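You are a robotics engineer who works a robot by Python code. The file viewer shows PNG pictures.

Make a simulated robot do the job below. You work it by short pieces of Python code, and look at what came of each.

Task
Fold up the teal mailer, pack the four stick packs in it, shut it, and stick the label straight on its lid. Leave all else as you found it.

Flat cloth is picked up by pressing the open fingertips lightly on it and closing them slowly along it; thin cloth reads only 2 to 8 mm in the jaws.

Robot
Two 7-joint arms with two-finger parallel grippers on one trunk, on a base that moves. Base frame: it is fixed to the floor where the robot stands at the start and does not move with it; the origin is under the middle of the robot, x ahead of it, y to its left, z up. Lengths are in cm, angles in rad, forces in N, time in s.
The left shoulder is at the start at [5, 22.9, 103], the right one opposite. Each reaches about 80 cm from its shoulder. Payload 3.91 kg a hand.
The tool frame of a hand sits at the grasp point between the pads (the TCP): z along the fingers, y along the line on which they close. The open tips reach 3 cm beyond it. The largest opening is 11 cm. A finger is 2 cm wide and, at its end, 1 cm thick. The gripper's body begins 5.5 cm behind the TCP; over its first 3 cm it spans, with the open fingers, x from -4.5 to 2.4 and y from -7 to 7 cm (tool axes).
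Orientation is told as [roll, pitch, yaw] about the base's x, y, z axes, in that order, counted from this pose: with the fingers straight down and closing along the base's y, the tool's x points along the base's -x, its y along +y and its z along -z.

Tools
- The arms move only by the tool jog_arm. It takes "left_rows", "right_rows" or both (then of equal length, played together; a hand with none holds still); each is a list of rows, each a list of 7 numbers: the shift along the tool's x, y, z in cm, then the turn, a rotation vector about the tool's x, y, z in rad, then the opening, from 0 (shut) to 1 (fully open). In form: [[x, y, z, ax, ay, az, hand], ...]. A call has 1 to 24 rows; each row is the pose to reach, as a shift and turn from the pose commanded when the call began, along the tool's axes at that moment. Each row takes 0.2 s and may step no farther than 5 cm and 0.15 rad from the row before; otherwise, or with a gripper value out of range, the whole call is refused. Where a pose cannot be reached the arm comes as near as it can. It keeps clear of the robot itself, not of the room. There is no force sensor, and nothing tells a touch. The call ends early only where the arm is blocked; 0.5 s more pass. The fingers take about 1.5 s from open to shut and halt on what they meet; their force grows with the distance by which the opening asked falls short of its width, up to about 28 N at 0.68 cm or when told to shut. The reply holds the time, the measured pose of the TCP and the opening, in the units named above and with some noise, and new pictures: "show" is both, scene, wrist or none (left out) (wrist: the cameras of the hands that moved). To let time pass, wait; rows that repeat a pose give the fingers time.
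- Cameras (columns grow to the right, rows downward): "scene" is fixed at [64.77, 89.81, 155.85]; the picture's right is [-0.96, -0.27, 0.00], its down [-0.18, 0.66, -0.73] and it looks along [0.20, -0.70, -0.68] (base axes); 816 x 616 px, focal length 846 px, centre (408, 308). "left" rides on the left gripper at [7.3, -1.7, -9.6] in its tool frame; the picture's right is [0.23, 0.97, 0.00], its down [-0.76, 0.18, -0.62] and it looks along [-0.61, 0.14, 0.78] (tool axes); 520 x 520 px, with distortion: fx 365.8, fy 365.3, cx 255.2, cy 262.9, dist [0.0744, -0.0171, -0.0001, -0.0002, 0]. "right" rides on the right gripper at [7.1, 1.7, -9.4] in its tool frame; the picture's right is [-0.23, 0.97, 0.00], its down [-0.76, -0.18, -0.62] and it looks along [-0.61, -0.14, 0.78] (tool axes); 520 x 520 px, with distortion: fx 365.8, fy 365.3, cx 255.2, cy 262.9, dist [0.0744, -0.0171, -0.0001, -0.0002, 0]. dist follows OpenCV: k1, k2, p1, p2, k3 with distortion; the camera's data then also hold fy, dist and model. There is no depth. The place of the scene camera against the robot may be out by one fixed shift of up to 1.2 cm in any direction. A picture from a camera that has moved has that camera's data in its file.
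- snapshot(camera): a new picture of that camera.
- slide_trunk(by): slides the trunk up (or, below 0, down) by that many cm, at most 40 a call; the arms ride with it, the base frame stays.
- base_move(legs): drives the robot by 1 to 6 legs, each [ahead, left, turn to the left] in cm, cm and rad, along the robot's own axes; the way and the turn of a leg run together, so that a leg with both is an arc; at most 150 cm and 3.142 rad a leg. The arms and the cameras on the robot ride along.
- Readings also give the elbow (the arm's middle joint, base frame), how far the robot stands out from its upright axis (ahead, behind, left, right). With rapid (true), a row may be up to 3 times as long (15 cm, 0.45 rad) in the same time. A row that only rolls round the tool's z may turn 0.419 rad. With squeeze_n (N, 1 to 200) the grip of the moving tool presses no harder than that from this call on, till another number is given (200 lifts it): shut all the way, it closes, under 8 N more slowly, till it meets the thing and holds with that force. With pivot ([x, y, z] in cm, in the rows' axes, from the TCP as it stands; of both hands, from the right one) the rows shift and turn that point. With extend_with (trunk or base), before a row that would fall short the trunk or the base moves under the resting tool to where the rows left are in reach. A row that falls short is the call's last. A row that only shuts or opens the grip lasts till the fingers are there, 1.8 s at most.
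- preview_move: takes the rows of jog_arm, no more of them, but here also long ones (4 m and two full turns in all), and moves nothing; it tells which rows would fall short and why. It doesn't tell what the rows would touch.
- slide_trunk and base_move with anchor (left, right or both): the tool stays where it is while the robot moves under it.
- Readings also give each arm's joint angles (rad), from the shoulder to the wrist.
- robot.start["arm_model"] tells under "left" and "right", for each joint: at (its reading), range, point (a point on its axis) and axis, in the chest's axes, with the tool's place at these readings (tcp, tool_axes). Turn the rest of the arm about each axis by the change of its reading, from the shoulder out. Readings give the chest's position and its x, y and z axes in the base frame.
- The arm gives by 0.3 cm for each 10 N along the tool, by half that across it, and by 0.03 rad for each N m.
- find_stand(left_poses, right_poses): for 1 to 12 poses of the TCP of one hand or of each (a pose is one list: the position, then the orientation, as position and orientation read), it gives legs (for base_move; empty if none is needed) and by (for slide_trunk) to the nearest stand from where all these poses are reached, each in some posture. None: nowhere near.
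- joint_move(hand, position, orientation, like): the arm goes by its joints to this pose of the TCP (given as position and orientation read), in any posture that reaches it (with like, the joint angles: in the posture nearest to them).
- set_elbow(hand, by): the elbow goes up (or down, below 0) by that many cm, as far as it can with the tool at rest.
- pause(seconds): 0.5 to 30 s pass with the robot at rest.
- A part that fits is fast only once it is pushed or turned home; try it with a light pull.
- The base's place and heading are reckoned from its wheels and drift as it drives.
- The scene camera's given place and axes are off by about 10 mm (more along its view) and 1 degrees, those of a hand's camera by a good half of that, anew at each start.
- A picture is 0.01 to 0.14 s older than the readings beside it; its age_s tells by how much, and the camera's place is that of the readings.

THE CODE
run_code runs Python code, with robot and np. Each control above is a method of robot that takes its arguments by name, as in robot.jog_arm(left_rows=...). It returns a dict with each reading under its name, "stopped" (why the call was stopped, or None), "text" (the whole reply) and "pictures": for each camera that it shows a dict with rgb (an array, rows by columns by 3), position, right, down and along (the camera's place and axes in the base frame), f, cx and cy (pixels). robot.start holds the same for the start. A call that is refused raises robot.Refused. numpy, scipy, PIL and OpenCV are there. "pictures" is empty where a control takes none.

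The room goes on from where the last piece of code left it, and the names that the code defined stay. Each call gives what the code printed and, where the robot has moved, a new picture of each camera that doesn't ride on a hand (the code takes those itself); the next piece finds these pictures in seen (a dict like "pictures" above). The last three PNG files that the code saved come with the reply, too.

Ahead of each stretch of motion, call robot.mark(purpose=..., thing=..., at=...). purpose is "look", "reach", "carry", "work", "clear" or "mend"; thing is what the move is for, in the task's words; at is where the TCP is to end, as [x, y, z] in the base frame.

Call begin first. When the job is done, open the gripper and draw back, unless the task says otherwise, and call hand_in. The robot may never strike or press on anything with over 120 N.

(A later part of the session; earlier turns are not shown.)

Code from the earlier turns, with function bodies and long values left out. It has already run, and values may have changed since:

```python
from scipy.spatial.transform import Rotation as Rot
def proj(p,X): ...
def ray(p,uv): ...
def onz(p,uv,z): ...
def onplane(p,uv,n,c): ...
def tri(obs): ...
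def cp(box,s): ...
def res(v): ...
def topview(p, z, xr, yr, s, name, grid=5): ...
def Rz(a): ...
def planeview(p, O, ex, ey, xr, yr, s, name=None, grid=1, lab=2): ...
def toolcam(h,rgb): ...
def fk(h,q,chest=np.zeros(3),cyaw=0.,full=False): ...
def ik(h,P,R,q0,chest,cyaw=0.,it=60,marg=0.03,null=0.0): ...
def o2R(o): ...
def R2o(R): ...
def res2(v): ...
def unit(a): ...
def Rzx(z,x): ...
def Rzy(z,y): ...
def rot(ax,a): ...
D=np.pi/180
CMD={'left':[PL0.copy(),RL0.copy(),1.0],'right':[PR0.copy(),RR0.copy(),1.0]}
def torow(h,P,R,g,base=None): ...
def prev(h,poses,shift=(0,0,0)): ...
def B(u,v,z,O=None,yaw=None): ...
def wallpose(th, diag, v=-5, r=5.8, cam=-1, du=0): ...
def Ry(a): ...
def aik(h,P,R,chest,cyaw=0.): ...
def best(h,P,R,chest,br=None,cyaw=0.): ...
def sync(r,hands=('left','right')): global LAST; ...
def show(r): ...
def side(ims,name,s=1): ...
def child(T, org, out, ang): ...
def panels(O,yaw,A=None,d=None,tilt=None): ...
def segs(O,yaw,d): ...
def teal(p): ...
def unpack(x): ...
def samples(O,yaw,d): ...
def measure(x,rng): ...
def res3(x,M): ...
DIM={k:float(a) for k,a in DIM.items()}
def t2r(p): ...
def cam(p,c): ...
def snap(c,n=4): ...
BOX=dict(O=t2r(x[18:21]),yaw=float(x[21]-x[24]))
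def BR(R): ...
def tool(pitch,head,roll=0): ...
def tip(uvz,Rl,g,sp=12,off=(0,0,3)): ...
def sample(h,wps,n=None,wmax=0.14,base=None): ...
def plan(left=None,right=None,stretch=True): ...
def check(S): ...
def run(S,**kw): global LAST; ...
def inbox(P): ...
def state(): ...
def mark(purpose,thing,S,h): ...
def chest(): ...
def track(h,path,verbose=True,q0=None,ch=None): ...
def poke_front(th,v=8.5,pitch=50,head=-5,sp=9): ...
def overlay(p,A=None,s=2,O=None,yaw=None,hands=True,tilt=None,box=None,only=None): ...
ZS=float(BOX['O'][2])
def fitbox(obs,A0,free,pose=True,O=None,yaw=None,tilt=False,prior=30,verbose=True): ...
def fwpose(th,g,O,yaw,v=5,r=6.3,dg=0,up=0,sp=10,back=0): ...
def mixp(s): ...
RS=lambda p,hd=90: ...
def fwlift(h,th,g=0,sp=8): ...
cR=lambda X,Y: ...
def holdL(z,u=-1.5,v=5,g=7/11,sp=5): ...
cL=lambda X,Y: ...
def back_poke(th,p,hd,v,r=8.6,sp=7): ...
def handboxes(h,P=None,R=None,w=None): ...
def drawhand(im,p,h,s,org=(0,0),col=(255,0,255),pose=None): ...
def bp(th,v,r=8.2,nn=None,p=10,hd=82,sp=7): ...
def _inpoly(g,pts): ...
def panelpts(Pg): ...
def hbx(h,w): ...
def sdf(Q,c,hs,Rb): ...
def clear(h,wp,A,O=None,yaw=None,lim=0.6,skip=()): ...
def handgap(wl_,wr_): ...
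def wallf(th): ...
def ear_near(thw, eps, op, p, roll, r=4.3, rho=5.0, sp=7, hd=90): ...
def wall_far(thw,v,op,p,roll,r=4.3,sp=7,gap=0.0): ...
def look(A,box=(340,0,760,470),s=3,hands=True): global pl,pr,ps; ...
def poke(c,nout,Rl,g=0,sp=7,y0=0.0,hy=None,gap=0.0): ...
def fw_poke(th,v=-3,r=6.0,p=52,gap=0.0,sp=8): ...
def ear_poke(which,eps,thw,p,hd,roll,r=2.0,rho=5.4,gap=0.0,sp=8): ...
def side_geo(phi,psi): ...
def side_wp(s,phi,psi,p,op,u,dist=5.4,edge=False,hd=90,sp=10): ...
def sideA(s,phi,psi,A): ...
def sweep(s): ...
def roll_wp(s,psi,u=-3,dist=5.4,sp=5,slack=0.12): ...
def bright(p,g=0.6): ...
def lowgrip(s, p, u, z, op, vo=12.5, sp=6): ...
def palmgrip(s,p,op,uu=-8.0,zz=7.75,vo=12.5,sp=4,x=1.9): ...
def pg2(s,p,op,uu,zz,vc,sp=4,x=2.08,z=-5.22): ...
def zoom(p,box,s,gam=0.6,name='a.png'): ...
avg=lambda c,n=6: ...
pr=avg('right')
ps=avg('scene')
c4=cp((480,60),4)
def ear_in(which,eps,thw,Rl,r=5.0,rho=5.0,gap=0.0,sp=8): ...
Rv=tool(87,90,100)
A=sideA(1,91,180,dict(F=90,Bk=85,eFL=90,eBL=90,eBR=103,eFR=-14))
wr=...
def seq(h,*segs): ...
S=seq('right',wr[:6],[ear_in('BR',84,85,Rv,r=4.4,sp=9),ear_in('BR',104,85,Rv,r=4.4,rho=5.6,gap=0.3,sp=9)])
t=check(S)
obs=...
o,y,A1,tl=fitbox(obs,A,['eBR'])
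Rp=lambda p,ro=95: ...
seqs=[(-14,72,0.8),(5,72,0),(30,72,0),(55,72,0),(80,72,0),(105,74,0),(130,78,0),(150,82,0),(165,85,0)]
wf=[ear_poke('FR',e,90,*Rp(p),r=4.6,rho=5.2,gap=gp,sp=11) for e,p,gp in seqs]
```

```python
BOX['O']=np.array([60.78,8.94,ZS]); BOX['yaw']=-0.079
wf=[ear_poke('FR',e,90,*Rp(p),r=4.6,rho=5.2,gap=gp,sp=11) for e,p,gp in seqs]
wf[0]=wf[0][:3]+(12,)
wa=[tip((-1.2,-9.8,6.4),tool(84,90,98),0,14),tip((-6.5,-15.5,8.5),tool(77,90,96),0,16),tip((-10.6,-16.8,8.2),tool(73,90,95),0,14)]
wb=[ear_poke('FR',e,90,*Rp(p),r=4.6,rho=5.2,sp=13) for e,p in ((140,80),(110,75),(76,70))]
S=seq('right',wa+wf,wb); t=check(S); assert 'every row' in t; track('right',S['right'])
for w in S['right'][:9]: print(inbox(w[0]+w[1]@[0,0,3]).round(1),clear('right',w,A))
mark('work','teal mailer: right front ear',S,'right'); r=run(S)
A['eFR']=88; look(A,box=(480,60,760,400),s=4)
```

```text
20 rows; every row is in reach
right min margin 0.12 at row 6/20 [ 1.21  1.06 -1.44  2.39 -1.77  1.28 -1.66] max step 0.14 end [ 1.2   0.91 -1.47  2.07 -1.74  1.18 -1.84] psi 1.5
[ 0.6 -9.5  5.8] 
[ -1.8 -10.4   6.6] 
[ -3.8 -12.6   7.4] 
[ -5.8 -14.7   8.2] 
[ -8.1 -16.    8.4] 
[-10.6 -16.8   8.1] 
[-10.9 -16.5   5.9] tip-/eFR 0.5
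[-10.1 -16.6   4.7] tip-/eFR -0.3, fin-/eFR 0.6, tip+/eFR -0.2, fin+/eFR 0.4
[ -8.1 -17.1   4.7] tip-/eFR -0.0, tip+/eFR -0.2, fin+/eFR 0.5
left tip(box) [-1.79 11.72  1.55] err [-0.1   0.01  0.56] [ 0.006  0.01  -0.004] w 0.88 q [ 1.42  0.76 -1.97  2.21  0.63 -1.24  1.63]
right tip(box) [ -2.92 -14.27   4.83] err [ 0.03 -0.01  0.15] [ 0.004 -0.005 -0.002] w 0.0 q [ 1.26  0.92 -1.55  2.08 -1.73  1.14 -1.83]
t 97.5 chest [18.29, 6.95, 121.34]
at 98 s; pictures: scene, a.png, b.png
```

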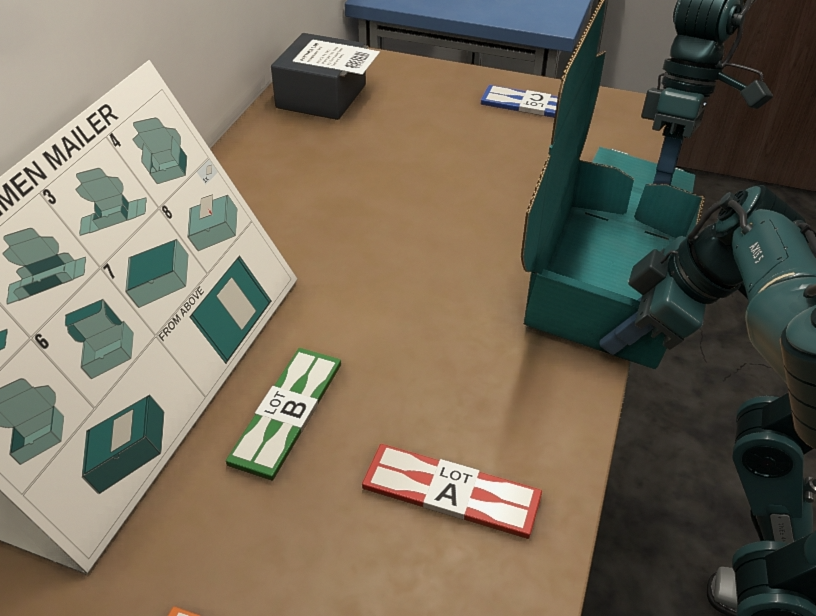

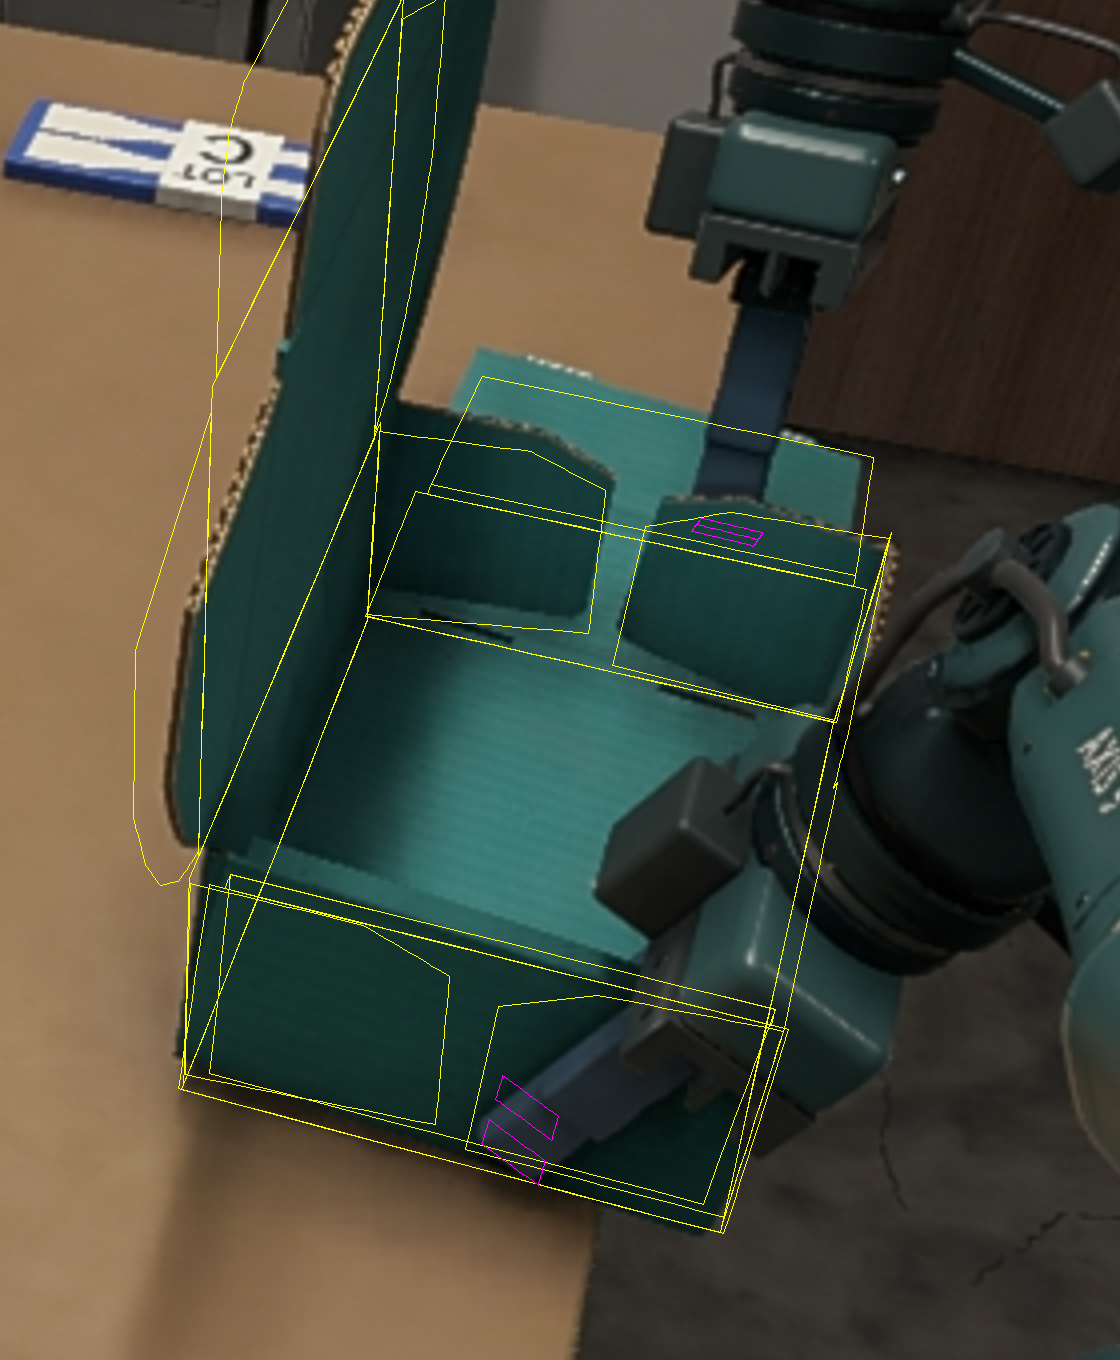

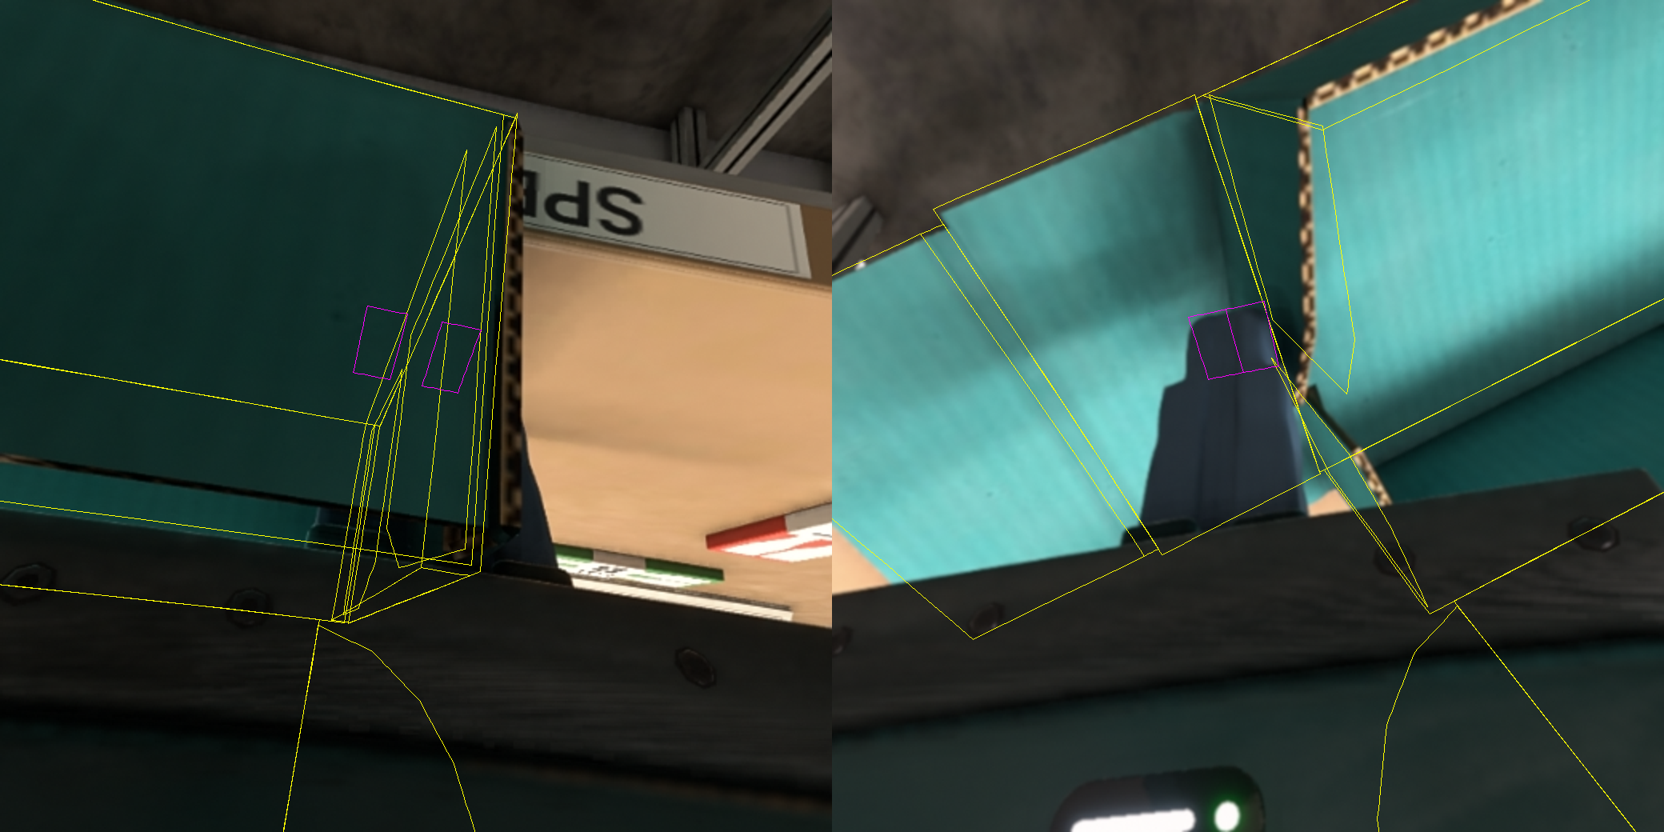

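```python
ps=avg('scene'); pr=avg('right',3)
zoom(ps,(510,130,730,380),6,0.6,'a.png'); zoom(pr,(0,0,520,360),3,0.7,'b.png')
```

```text
at 98 s; pictures: a.png, b.png
```

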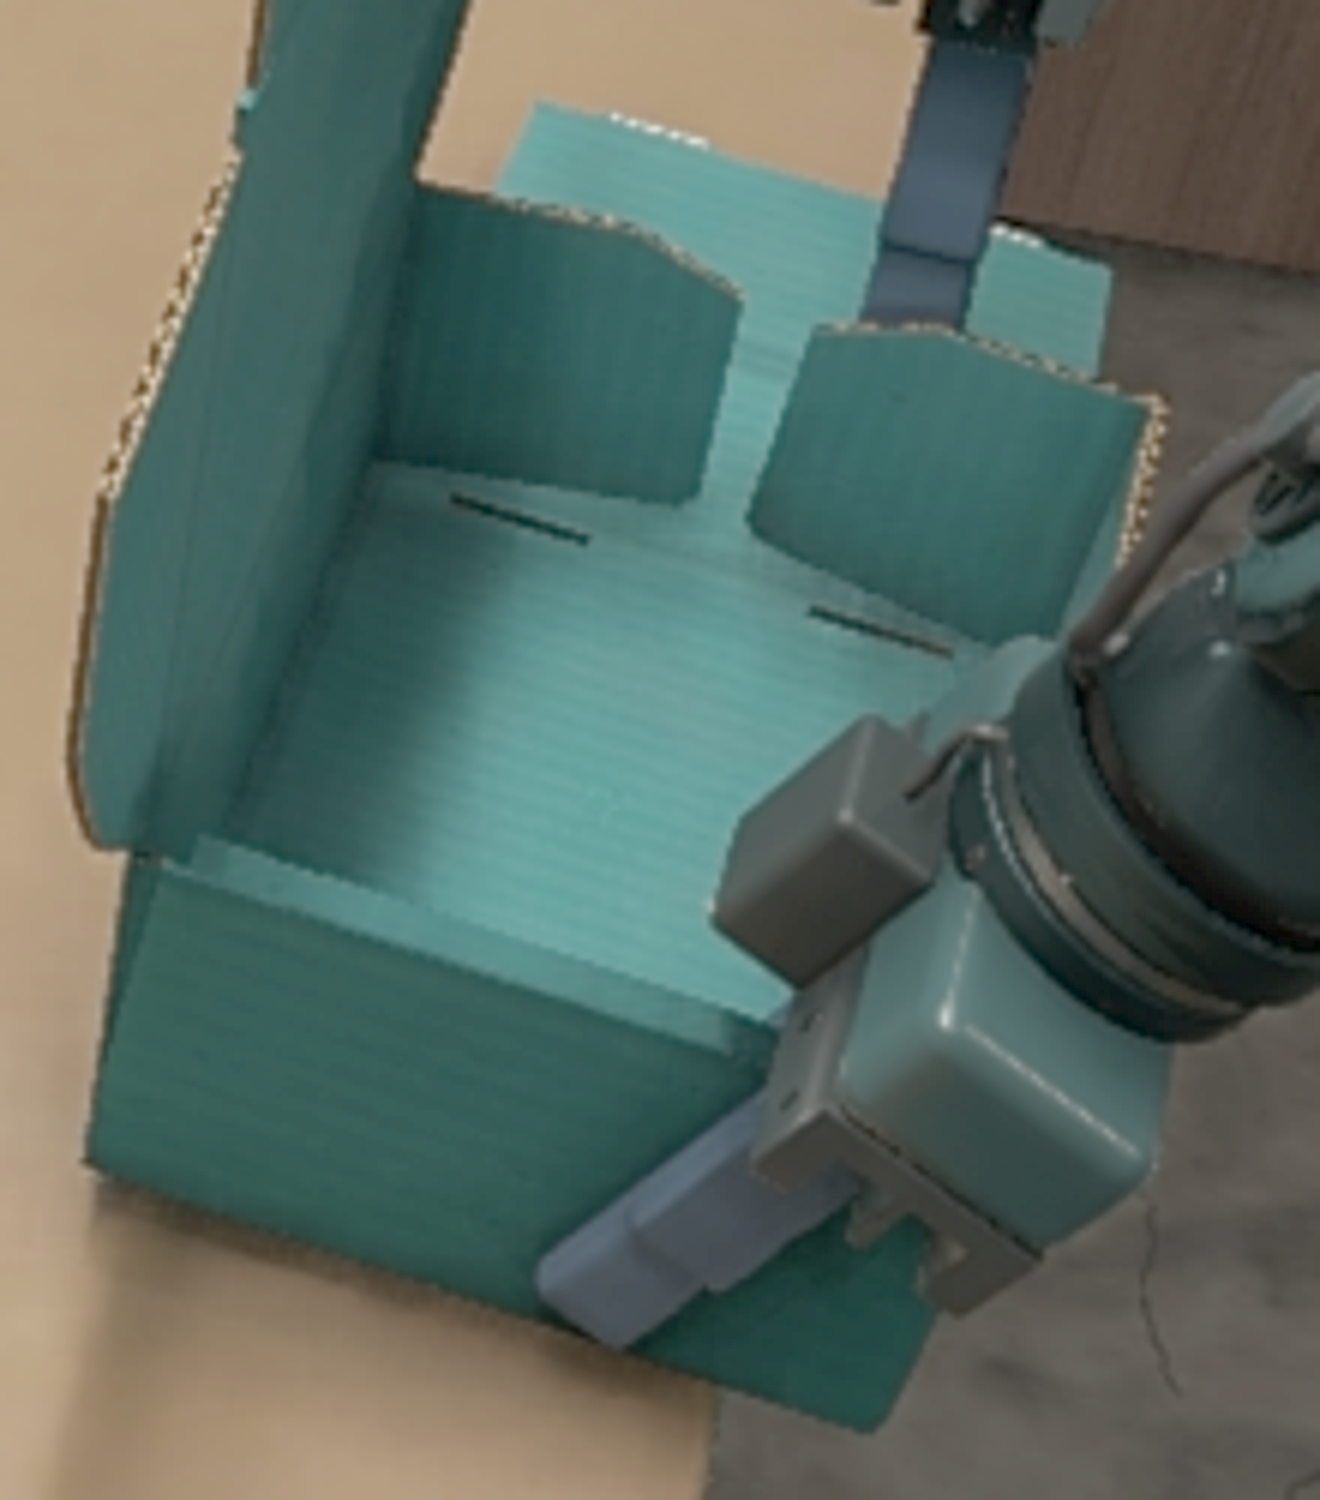

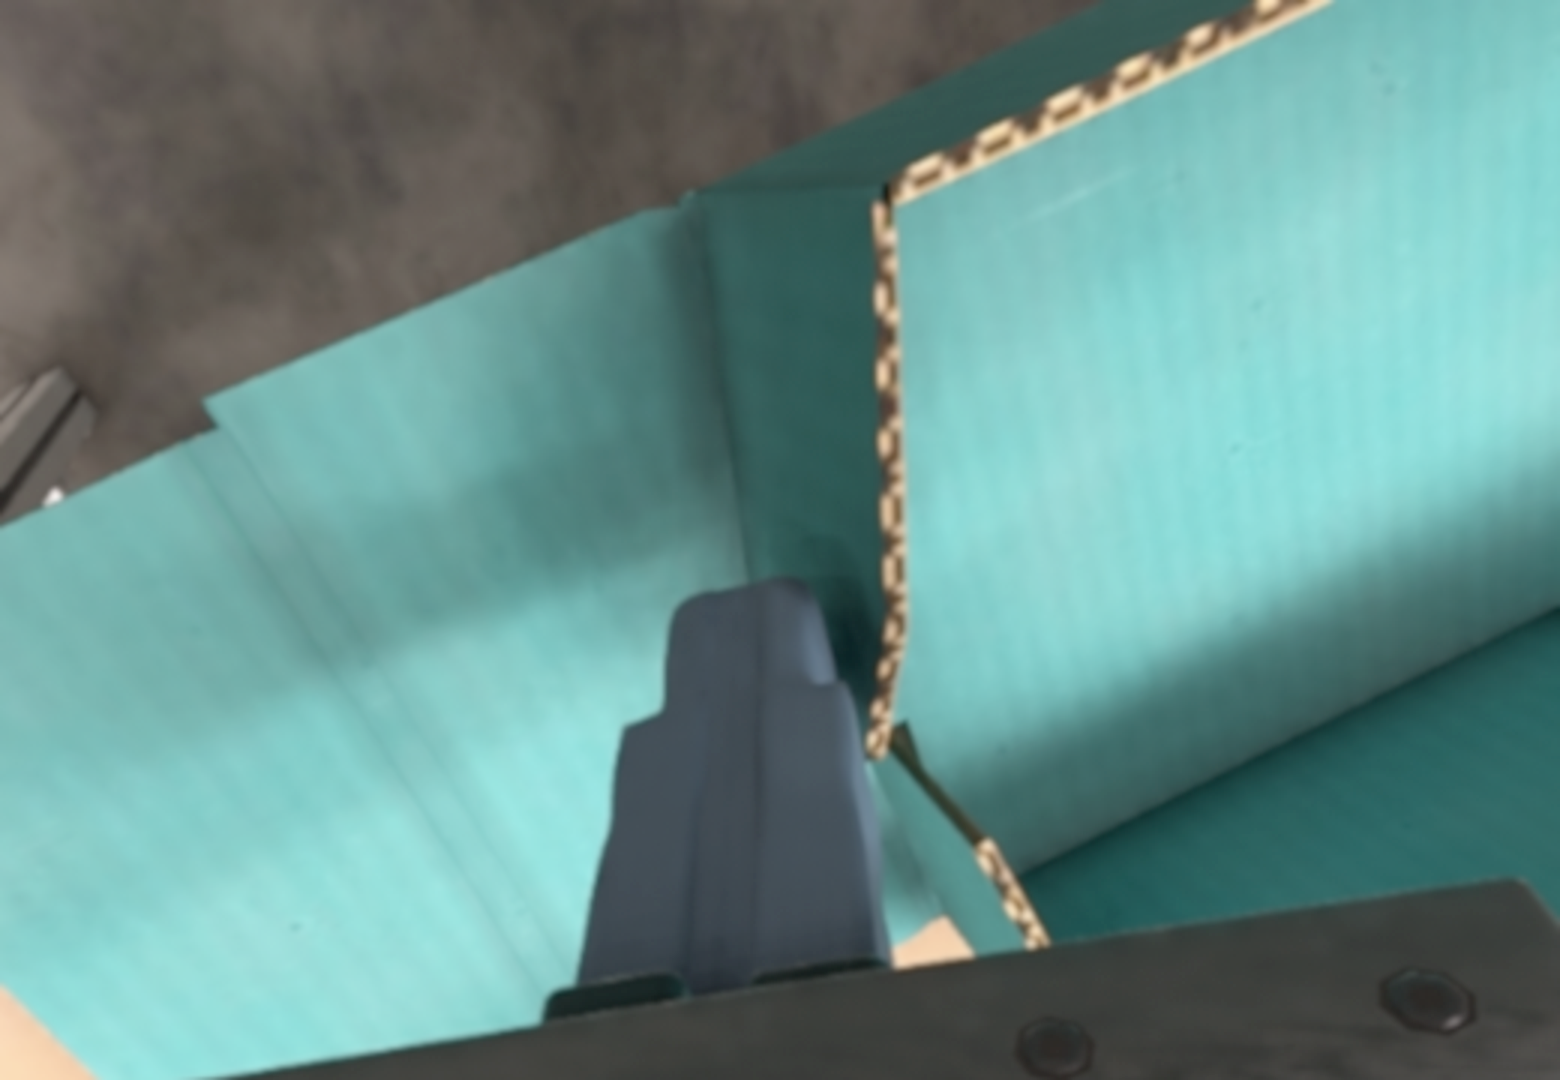

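```python
c6=cp((510,130),6); c3=cp((0,0),3)
obs=[(ps,'fl',(5.7,-11.45),c6(452,497)),(ps,'fl',(2.5,-11.45),c6(590,542)),(ps,'fl',(-2.5,-11.45),c6(810,610)),(ps,'fl',(-5.7,-11.45),c6(953,655)),
(ps,'iR',2,c6(538,100)),(ps,'iR',1,c6(1112,266)),(ps,'eBR',2,c6(742,292)),(ps,'eBR',3,c6(635,230)),(ps,'eBR',4,c6(420,183)),(ps,'eFR',2,c6(818,330)),(ps,'eFR',3,c6(940,328)),(ps,'eFR',4,c6(1155,402)),
(ps,'fl',(7.8,12.2,-0.2),c6(88,1162)),(ps,'fl',(-7.8,12.2,-0.2),c6(872,1435)),(ps,'oL',(7.7,-7.8,-0.14),c6(165,868)),
(pr,'eFR',4,c3(885,200)),(pr,'eFR',3,c3(895,625)),(pr,'eFR',2,c3(877,752)),(pr,'eBR',2,c3(987,843)),(pr,'oR',1,c3(205,403)),(pr,'fl',(-7.75,-12.0,-0.1),c3(692,193))]
W,T,Pg=panels(BOX['O'],BOX['yaw'],A); print([inbox(x).round(1) for x in W['oR']])
o,y,A1,tl=fitbox(obs,A,['F','oL','Bk','eBR','eFR'],tilt=True)
W,T,Pg=panels(o,y,A1,tilt=tl); print([(x-[0,0,ZS]).round(2) for x in W['fl']])
```

```text
[array([ -7.8, -12.1,   0. ]), array([ -7.8, -19.8,   0. ]), array([  7.8, -19.8,   0. ]), array([  7.8, -12.1,   0. ])]
O [61.09  8.89 86.78] yaw -0.083 {'F': 91.3, 'oL': 88.2, 'Bk': 84.5, 'eBR': 85.0, 'eFR': 77.1} tilt [ 0.7 -6.2] res [0.7 0.7 1.3 1.5 1.7 2.9 2.5 2.1 0.8 0.5 0.8 2.  1.7 1.6 0.1 0.2 5.4 4.8 1.2 0.3 3.6]
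[array([52.47, -2.5 , -0.44]), array([67.72, -3.78,  1.22]), array([69.7 , 20.28,  1.52]), array([54.45, 21.56, -0.14])]
at 98 s; pictures: none, as the robot has not moved
```

```python
P,R,g=CMD['left']; piv=B(-4.3,11.8,-0.28); ax=BR(np.eye(3))[:,1]
Q=Rot.from_rotvec(ax*6.8*D).as_matrix()
wl=[(piv+Q@(P-piv)+np.array([0,0,0.12]),Q@R,0,3)]
BOX['O']=np.array([61.1,8.9,ZS]); BOX['yaw']=-0.083
A=sideA(1,90,180,dict(F=91,Bk=84.5,eFL=90,eBL=90,eBR=84,eFR=75))
def earpinch(e,p=74,rho=5.2,slack=0.1,z=4.4,sp=9,dv=0):
    e=e*D; cu=-7.7+rho*np.sin(e)-0.14*np.cos(e); cv=-11.75-rho*np.cos(e)-0.14*np.sin(e)+dv
    uo=-7.8-slack; op=cu-uo
    return tip(((cu+uo)/2,cv,z),tool(p,90,180),op/11,sp,off=(1,0,3.0))
wr=[tip((-3.6,-15.3,4.8),tool(71,90,120),1.0/11,8),earpinch(90,slack=0.6,dv=-2.6)]
S=plan(left=wl,right=wr); t=check(S); assert 'every row' in t; track('right',S['right']); track('left',S['left'])
for w in S['right']: print(inbox(w[0]+w[1]@[0,0,3]).round(1),clear('right',w,A))
for e in (90,120,145,160,168):
    w=earpinch(e); print(e,round(w[2]*11,2),clear('right',w,dict(A,eFR=e)),handgap(S['left'][-1],w))
mark('mend','teal mailer: set level, right front ear',S,'right'); r=run(S)
look(A,box=(480,60,760,400),s=4)
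```

```text
11 rows; every row is in reach
right min margin 0.35 at row 11/11 [ 1.19  0.93 -1.49  2.16 -1.81  1.24 -0.27] max step 0.15 end [ 1.19  0.93 -1.49  2.16 -1.81  1.24 -0.27] psi 1.5
left min margin 0.31 at row 1/11 [ 1.44  0.74 -2.    2.2   0.62 -1.22  1.66] max step 0.04 end [ 1.46  0.73 -1.97  2.14  0.8  -1.19  1.56] psi 1.7
[ -3.3 -14.6   4.7] tip+/eFR 0.2
[ -3.5 -14.9   4.8] tip+/eFR 0.4
[ -3.6 -15.2   4.8] tip+/eFR 0.5
[ -3.8 -15.3   4.7] tip+/eFR 0.3
[ -4.  -15.3   4.6] tip+/eFR 0.1
[ -4.2 -15.4   4.6] tip+/eFR 0.1
[ -4.5 -15.4   4.5] tip+/eFR 0.0
[ -4.7 -15.4   4.4] tip+/eFR -0.0
[ -5.  -15.4   4.3] tip+/eFR 0.1
[ -5.2 -15.4   4.2] tip+/eFR 0.5
[ -5.4 -15.5   4.1] 
90 5.4 tip-/F 0.0, tip-/eFR 0.1, tip+/eFR -0.1 (13.8, 'Lrail/Rcam')
120 4.77 tip-/F -0.0, fin-/F 0.0, tip-/eFR 0.2, fin-/eFR 0.2, tip+/eFR -0.0, fin+/eFR 0.4 (11.3, 'Lrail/Rcam')
145 3.3 tip-/F -0.0, fin-/F 0.0, tip+/eFR -0.1, fin+/eFR 0.2 (9.8, 'Lrail/Rcam')
160 2.11 tip-/F -0.0, fin-/F 0.0, tip+/eFR -0.2, fin+/eFR 0.0 (9.2, 'Lwrist/Rcam')
168 1.42 tip-/F -0.0, fin-/F 0.0, tip+/eFR -0.2, fin+/eFR -0.1 (9.0, 'Lwrist/Rcam')
left tip(box) [-1.84 11.9   1.18] err [0.06 0.18 0.37] [ 0.001 -0.007 -0.001] w 0.88 q [ 1.46  0.74 -1.96  2.14  0.8  -1.19  1.55]
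right tip(box) [ -5.17 -15.36   4.21] err [0.28 0.07 0.08] [-0.     0.    -0.004] w 5.91 q [ 1.19  0.93 -1.49  2.15 -1.81  1.23 -0.27]
t 100.3 chest [18.22, 6.99, 121.6]
at 100 s; pictures: scene, a.png, b.png
```

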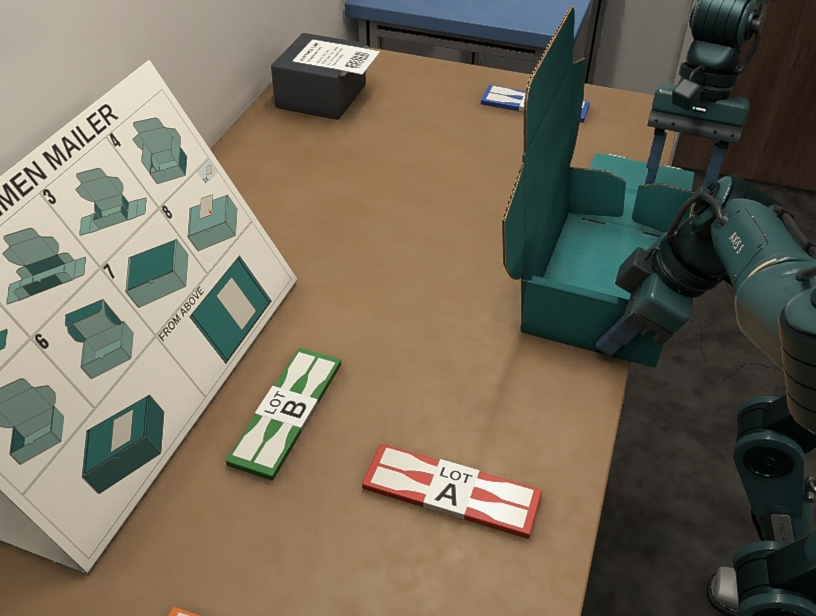

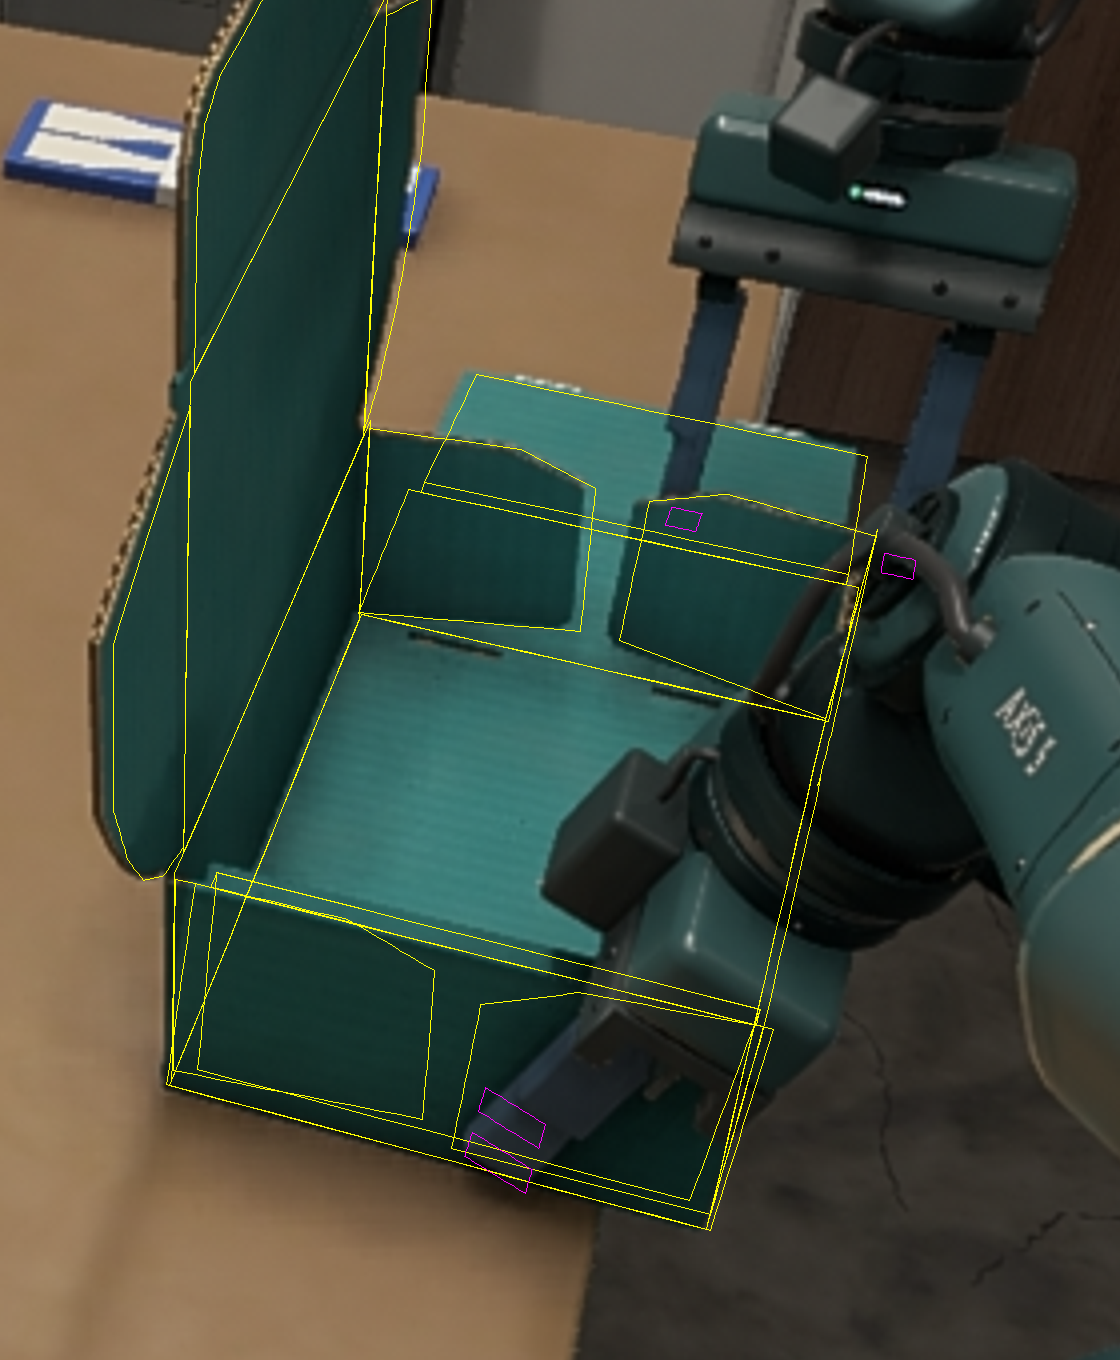

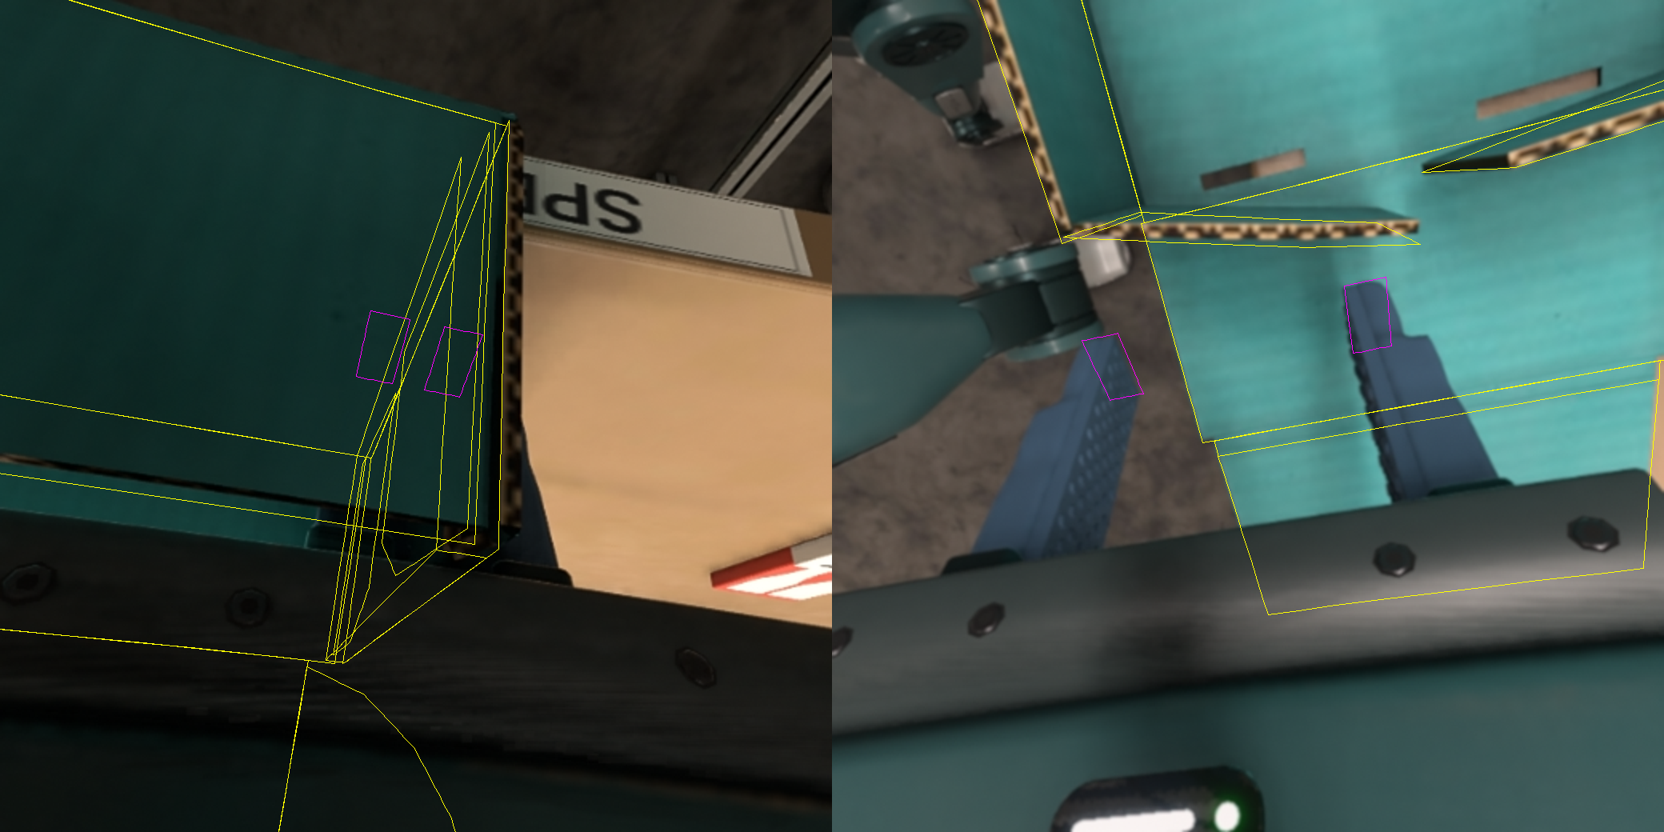

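```python
obs=[(pr,'fl',(-5.7,-11.45),cR(1203,182)),(pr,'fl',(-2.5,-11.45),cR(1305,157)),(pr,'fl',(2.5,-11.45),cR(1478,110)),(pr,'fl',(5.7,-11.45),cR(1601,76)),
(pr,'eFR',2,cR(1418,226)),(pr,'eFR',4,cR(1070,230)),(pr,'eBR',2,cR(1511,159)),(pr,'oR',1,cR(1206,442)),
(ps,'fl',(5.7,-11.45),c4(409,634)),(ps,'fl',(2.5,-11.45),c4(503,656)),(ps,'fl',(-2.5,-11.45),c4(653,689)),(ps,'iR',2,c4(465,371)),(ps,'eFR',2,c4(636,502)),(ps,'eBR',2,c4(585,487))]
o,y,A1,tl=fitbox(obs,A,['F','Bk','eBR','eFR'])
o2,y2,A2,tl=fitbox(obs[:8],A,['F','eFR'])
BOX['O']=o2.copy(); BOX['yaw']=y2
```

```text
O [61.14  8.97 86.24] yaw -0.084 {'F': 92.1, 'Bk': 85.0, 'eBR': 84.7, 'eFR': 77.0} tilt [-0. -0.] res [1.7 0.2 3.5 5.8 5.3 0.9 0.3 2.4 1.9 2.1 2.6 3.1 2.3 3.2]
O [61.01  9.02 86.24] yaw -0.082 {'F': 92.8, 'eFR': 76.7} tilt [0. 0.] res [3.6 2.  1.2 3.5 3.8 0.5 2.3 3.7]
at 100 s; pictures: none, as the robot has not moved
```

```python
BOX['O']=np.array([61.1,9.0,ZS]); BOX['yaw']=-0.083
def earpinch(e,p=74,rho=5.2,slack=0.1,z=4.4,sp=9,dv=0,du=-0.1):
    e=e*D; cu=-7.7+rho*np.sin(e)-0.14*np.cos(e); cv=-11.75-rho*np.cos(e)-0.14*np.sin(e)+dv
    uo=-7.8-slack; op=cu-uo
    return tip(((cu+uo)/2+du,cv,z),tool(p,90,180),op/11,sp,off=(1,0,3.0))
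w1=[earpinch(92,slack=0.5),earpinch(120,slack=0.4),earpinch(145,slack=0.25),earpinch(160,slack=0.1),earpinch(168.5,slack=0.03,sp=5)]
w1.append(w1[-1]+(0.3,))
w2=[earpinch(150,slack=0.3,sp=10),earpinch(120,slack=0.5,sp=12),earpinch(92,slack=0.6,sp=12),earpinch(90,slack=0.6,dv=-2.2,sp=12)]
S=seq('right',w1,w2); t=check(S); assert 'every row' in t; print([round(w[2]*11,1) for w in S['right']])
mark('work','teal mailer: right front ear',S,'right'); r=run(S)
A.update(eFR=88,F=92); look(A,box=(480,60,760,400),s=4)
```

```text
13 rows; every row is in reach
[5.8, 5.7, 5.2, 4.3, 3.0, 1.7, 1.3, 1.3, 2.7, 4.0, 5.3, 5.9, 5.9]
left tip(box) [-1.73 11.73  1.14] err [0.16 0.1  0.33] [ 0.    -0.004 -0.001] w 0.88 q [ 1.46  0.74 -1.96  2.14  0.81 -1.2   1.54]
right tip(box) [ -5.48 -14.89   4.22] err [0.08 0.15 0.09] [ 0.002 -0.003 -0.001] w 5.89 q [ 1.2   0.91 -1.5   2.15 -1.82  1.24 -0.25]
t 103.3 chest [18.19, 6.99, 121.35]
at 103 s; pictures: scene, a.png, b.png
```

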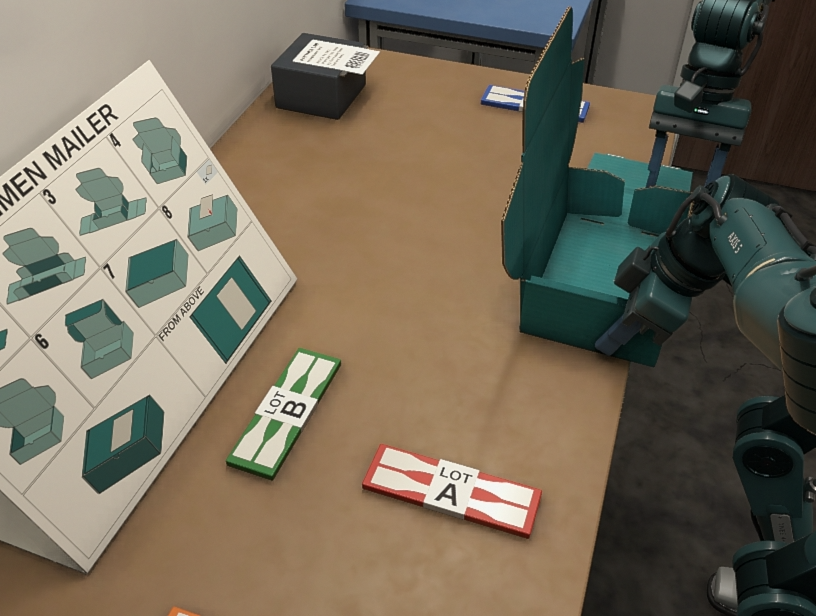

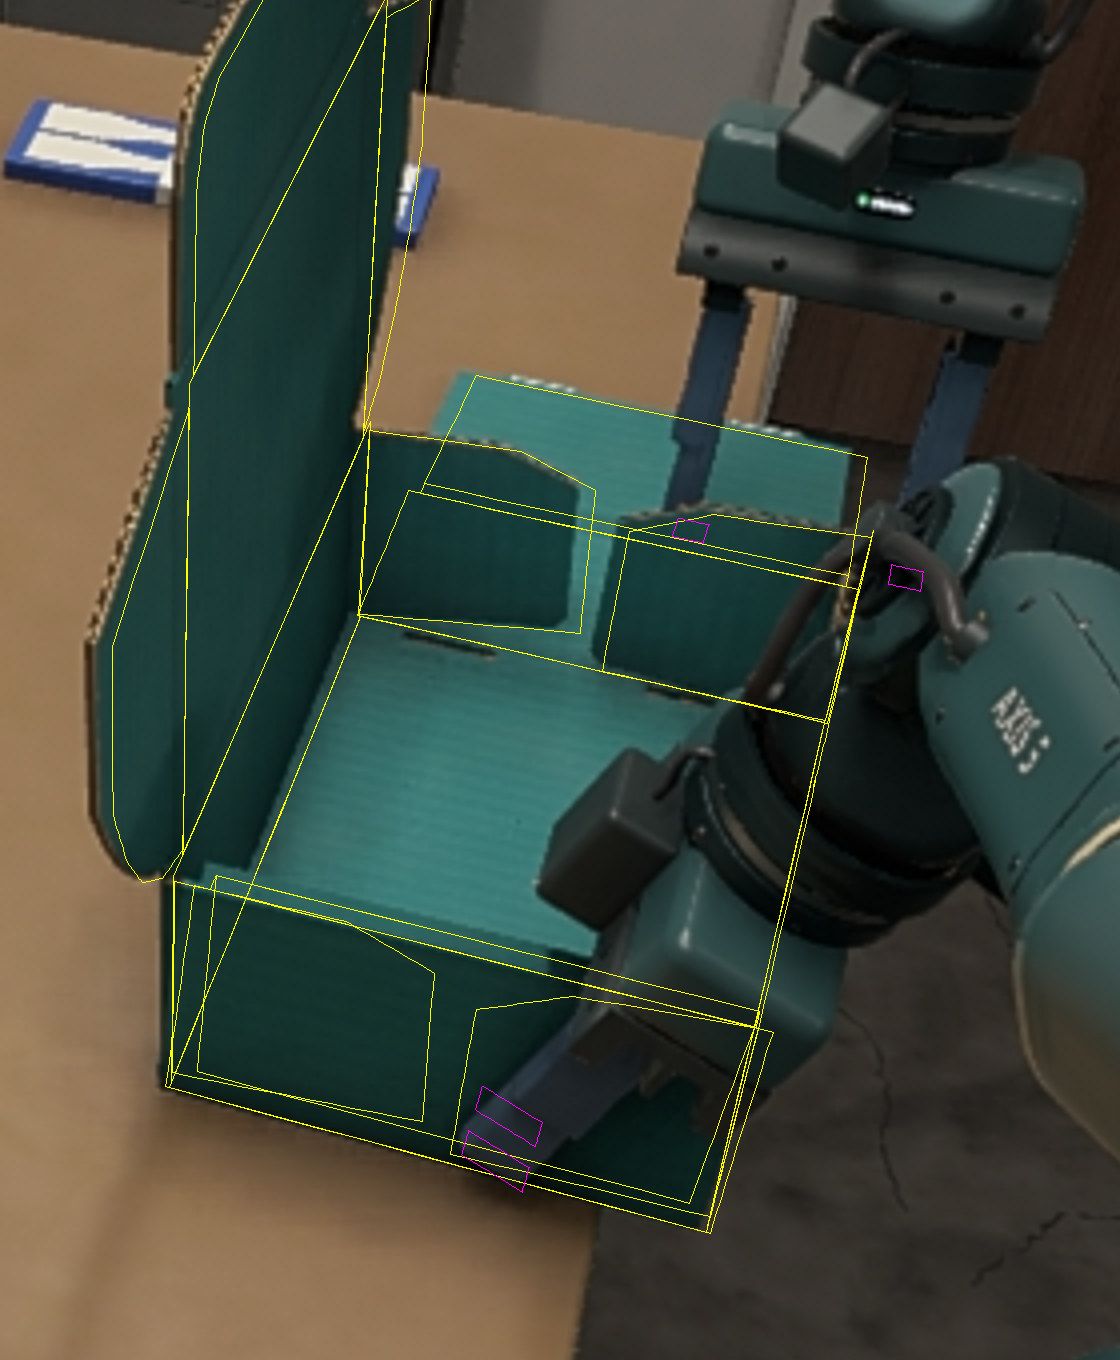

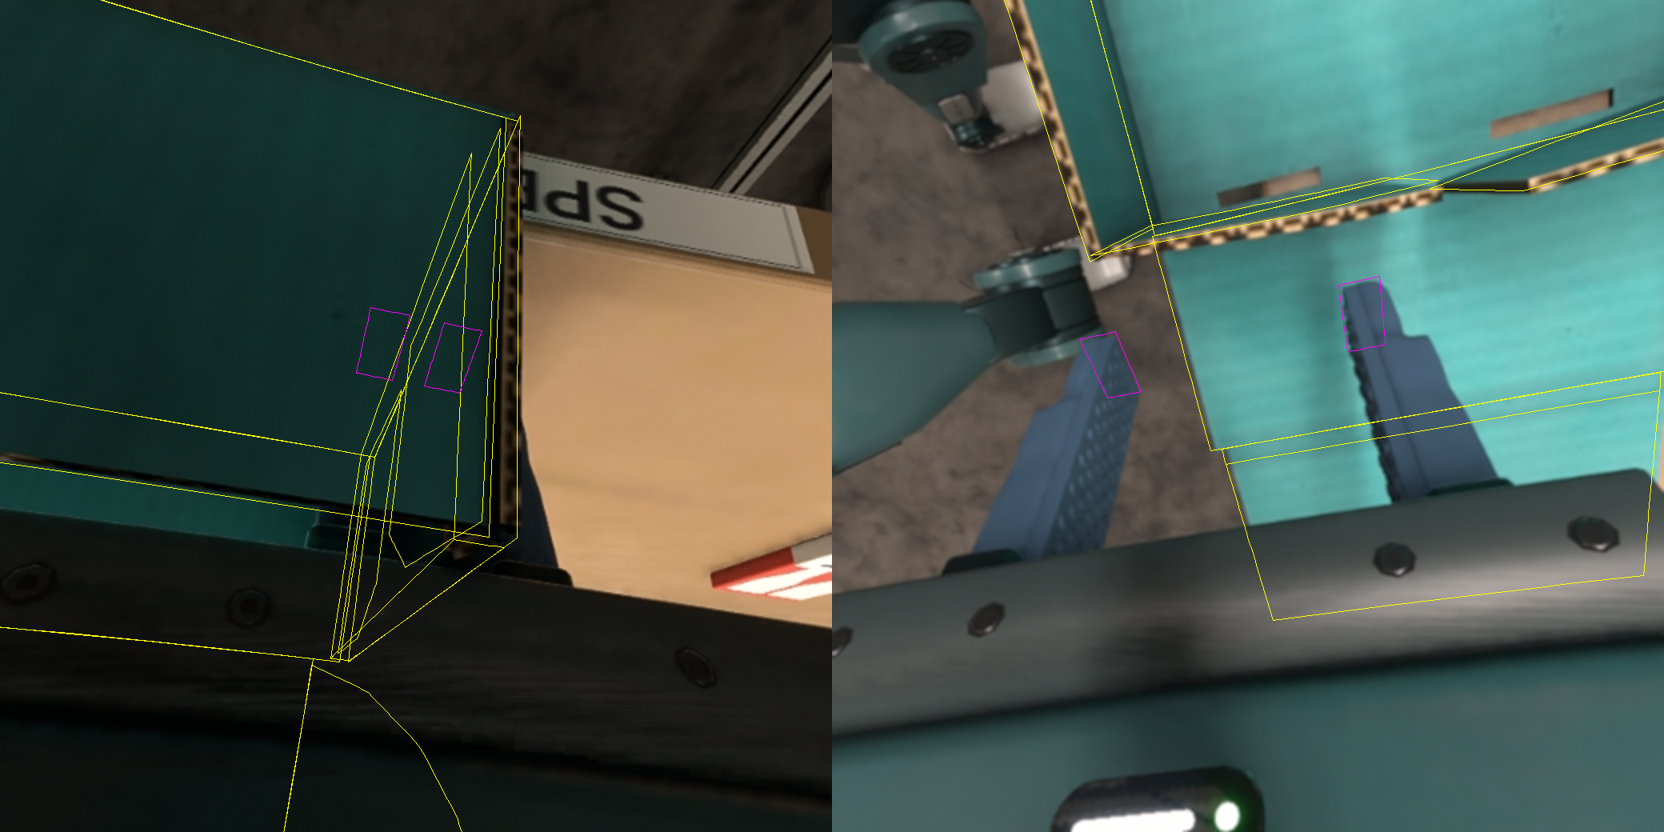

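```python
BOX['O']=np.array([61.33,8.98,ZS]); BOX['yaw']=-0.08
A.update(eFR=86,eBR=84.5)
def sweepR(p0=55,h0=72):
    s=-1
    return [((0,0),side_wp(s,0,0,p0,0,-5.9,edge=True,hd=h0,sp=6)),((15,5),side_wp(s,15,5,p0,0,-5.7,edge=True,hd=h0+3)),((30,12),side_wp(s,30,12,p0,0,-5.3,edge=True,hd=h0+8))]+[x for x in sweep(-1)[3:]]
for p0,h0 in ((52,80),(55,72)):
    sw=sweepR(p0,h0); w0=sw[0][1]; n_=-w0[1][:,1]; z_=w0[1][:,2]
    print('n',(BR(np.eye(3)).T@n_).round(2))
    wpre=[tip((-5.8,-22,4.0),tool(66,84,135),0.25,16),(w0[0]-3.8*z_+1.0*n_,w0[1],0,16),(w0[0]+0.9*n_,w0[1],0,9)]
    S=plan(right=wpre+[w for _,w in sw]); check(S); track('right',S['right'])
for w in plan(right=wpre)['right']: print(inbox(w[0]+w[1]@[0,0,3]).round(1),clear('right',w,A))
for (ph,psi),w in sw: print(ph,psi,inbox(w[0]+w[1]@[0,0,3]).round(1),round(w[2]*11,1),clear('right',w,sideA(-1,ph,psi,A)),handgap(CMD['left'],w))
```

```text
n [-0.14 -0.78 -0.62]
30 rows; every row is in reach
right min margin 0.19 at row 11/30 [ 1.09  1.49 -1.71  1.99 -1.15  0.64 -2.81] max step 0.38 end [ 1.75  0.5  -1.89  1.95 -1.5   1.3  -1.65] psi 1.8
n [-0.25 -0.78 -0.57]
29 rows; every row is in reach
right min margin 0.24 at row 18/29 [ 1.93  1.38 -2.32  2.18 -1.31  0.71 -2.35] max step 0.56 end [ 1.75  0.5  -1.89  1.95 -1.5   1.3  -1.65] psi 1.8
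[ -5.8 -16.4   4.1] 
[ -5.8 -17.7   4.1] 
[ -5.8 -19.1   4. ] 
[ -5.8 -20.4   4. ] 
[ -5.8 -21.8   4. ] 
[ -5.9 -23.6   3.3] 
[ -6.1 -25.4   2.4] 
[ -6.3 -27.2   1.6] 
[ -6.5 -29.1   0.7] 
[ -6.7 -30.4  -0.2] 
[ -6.3 -29.4  -1.6] 
[ -6.  -28.4  -3. ] tip+/iR 0.6, fin+/iR 0.4
0 0 [ -5.8 -27.7  -2.5] 0 tip+/iR -0.2, fin+/iR 0.4 (33.3, 'Lrail/Rrail')
15 5 [ -5.6 -27.1   2.3] 0 tip+/iR -0.2, fin+/iR 0.5 (32.4, 'Lrail/Rtip+')
30 12 [ -5.2 -24.8   6.9] 0 tip+/iR -0.1, fin+/iR 0.6 (29.9, 'Lrail/Rtip+')
45 20 [ -4.8 -21.4  10.4] 0.0 tip+/iR -0.0 (26.5, 'Lrail/Rtip+')
60 28 [ -4.1 -18.1  12.3] 1.5 tip+/iR 0.0 (22.6, 'Lrail/Rtip+')
75 36 [ -3.5 -14.8  12.9] 3.5 tip+/iR 0.0 (18.2, 'Lrail/Rtip+')
89 45 [ -3.  -11.8  12.2] 5.5 tip+/iR 0.0 (14.0, 'Lrail/Rfin+')
90 62 [ -3.  -10.8  11.1] 6.3 tip+/iR 0.0 (12.3, 'Lrail/Rfin+')
90 78 [ -3.  -10.1   9.8] 6.3 tip+/iR 0.0 (11.2, 'Lrail/Rrail')
at 103 s; pictures: scene
```

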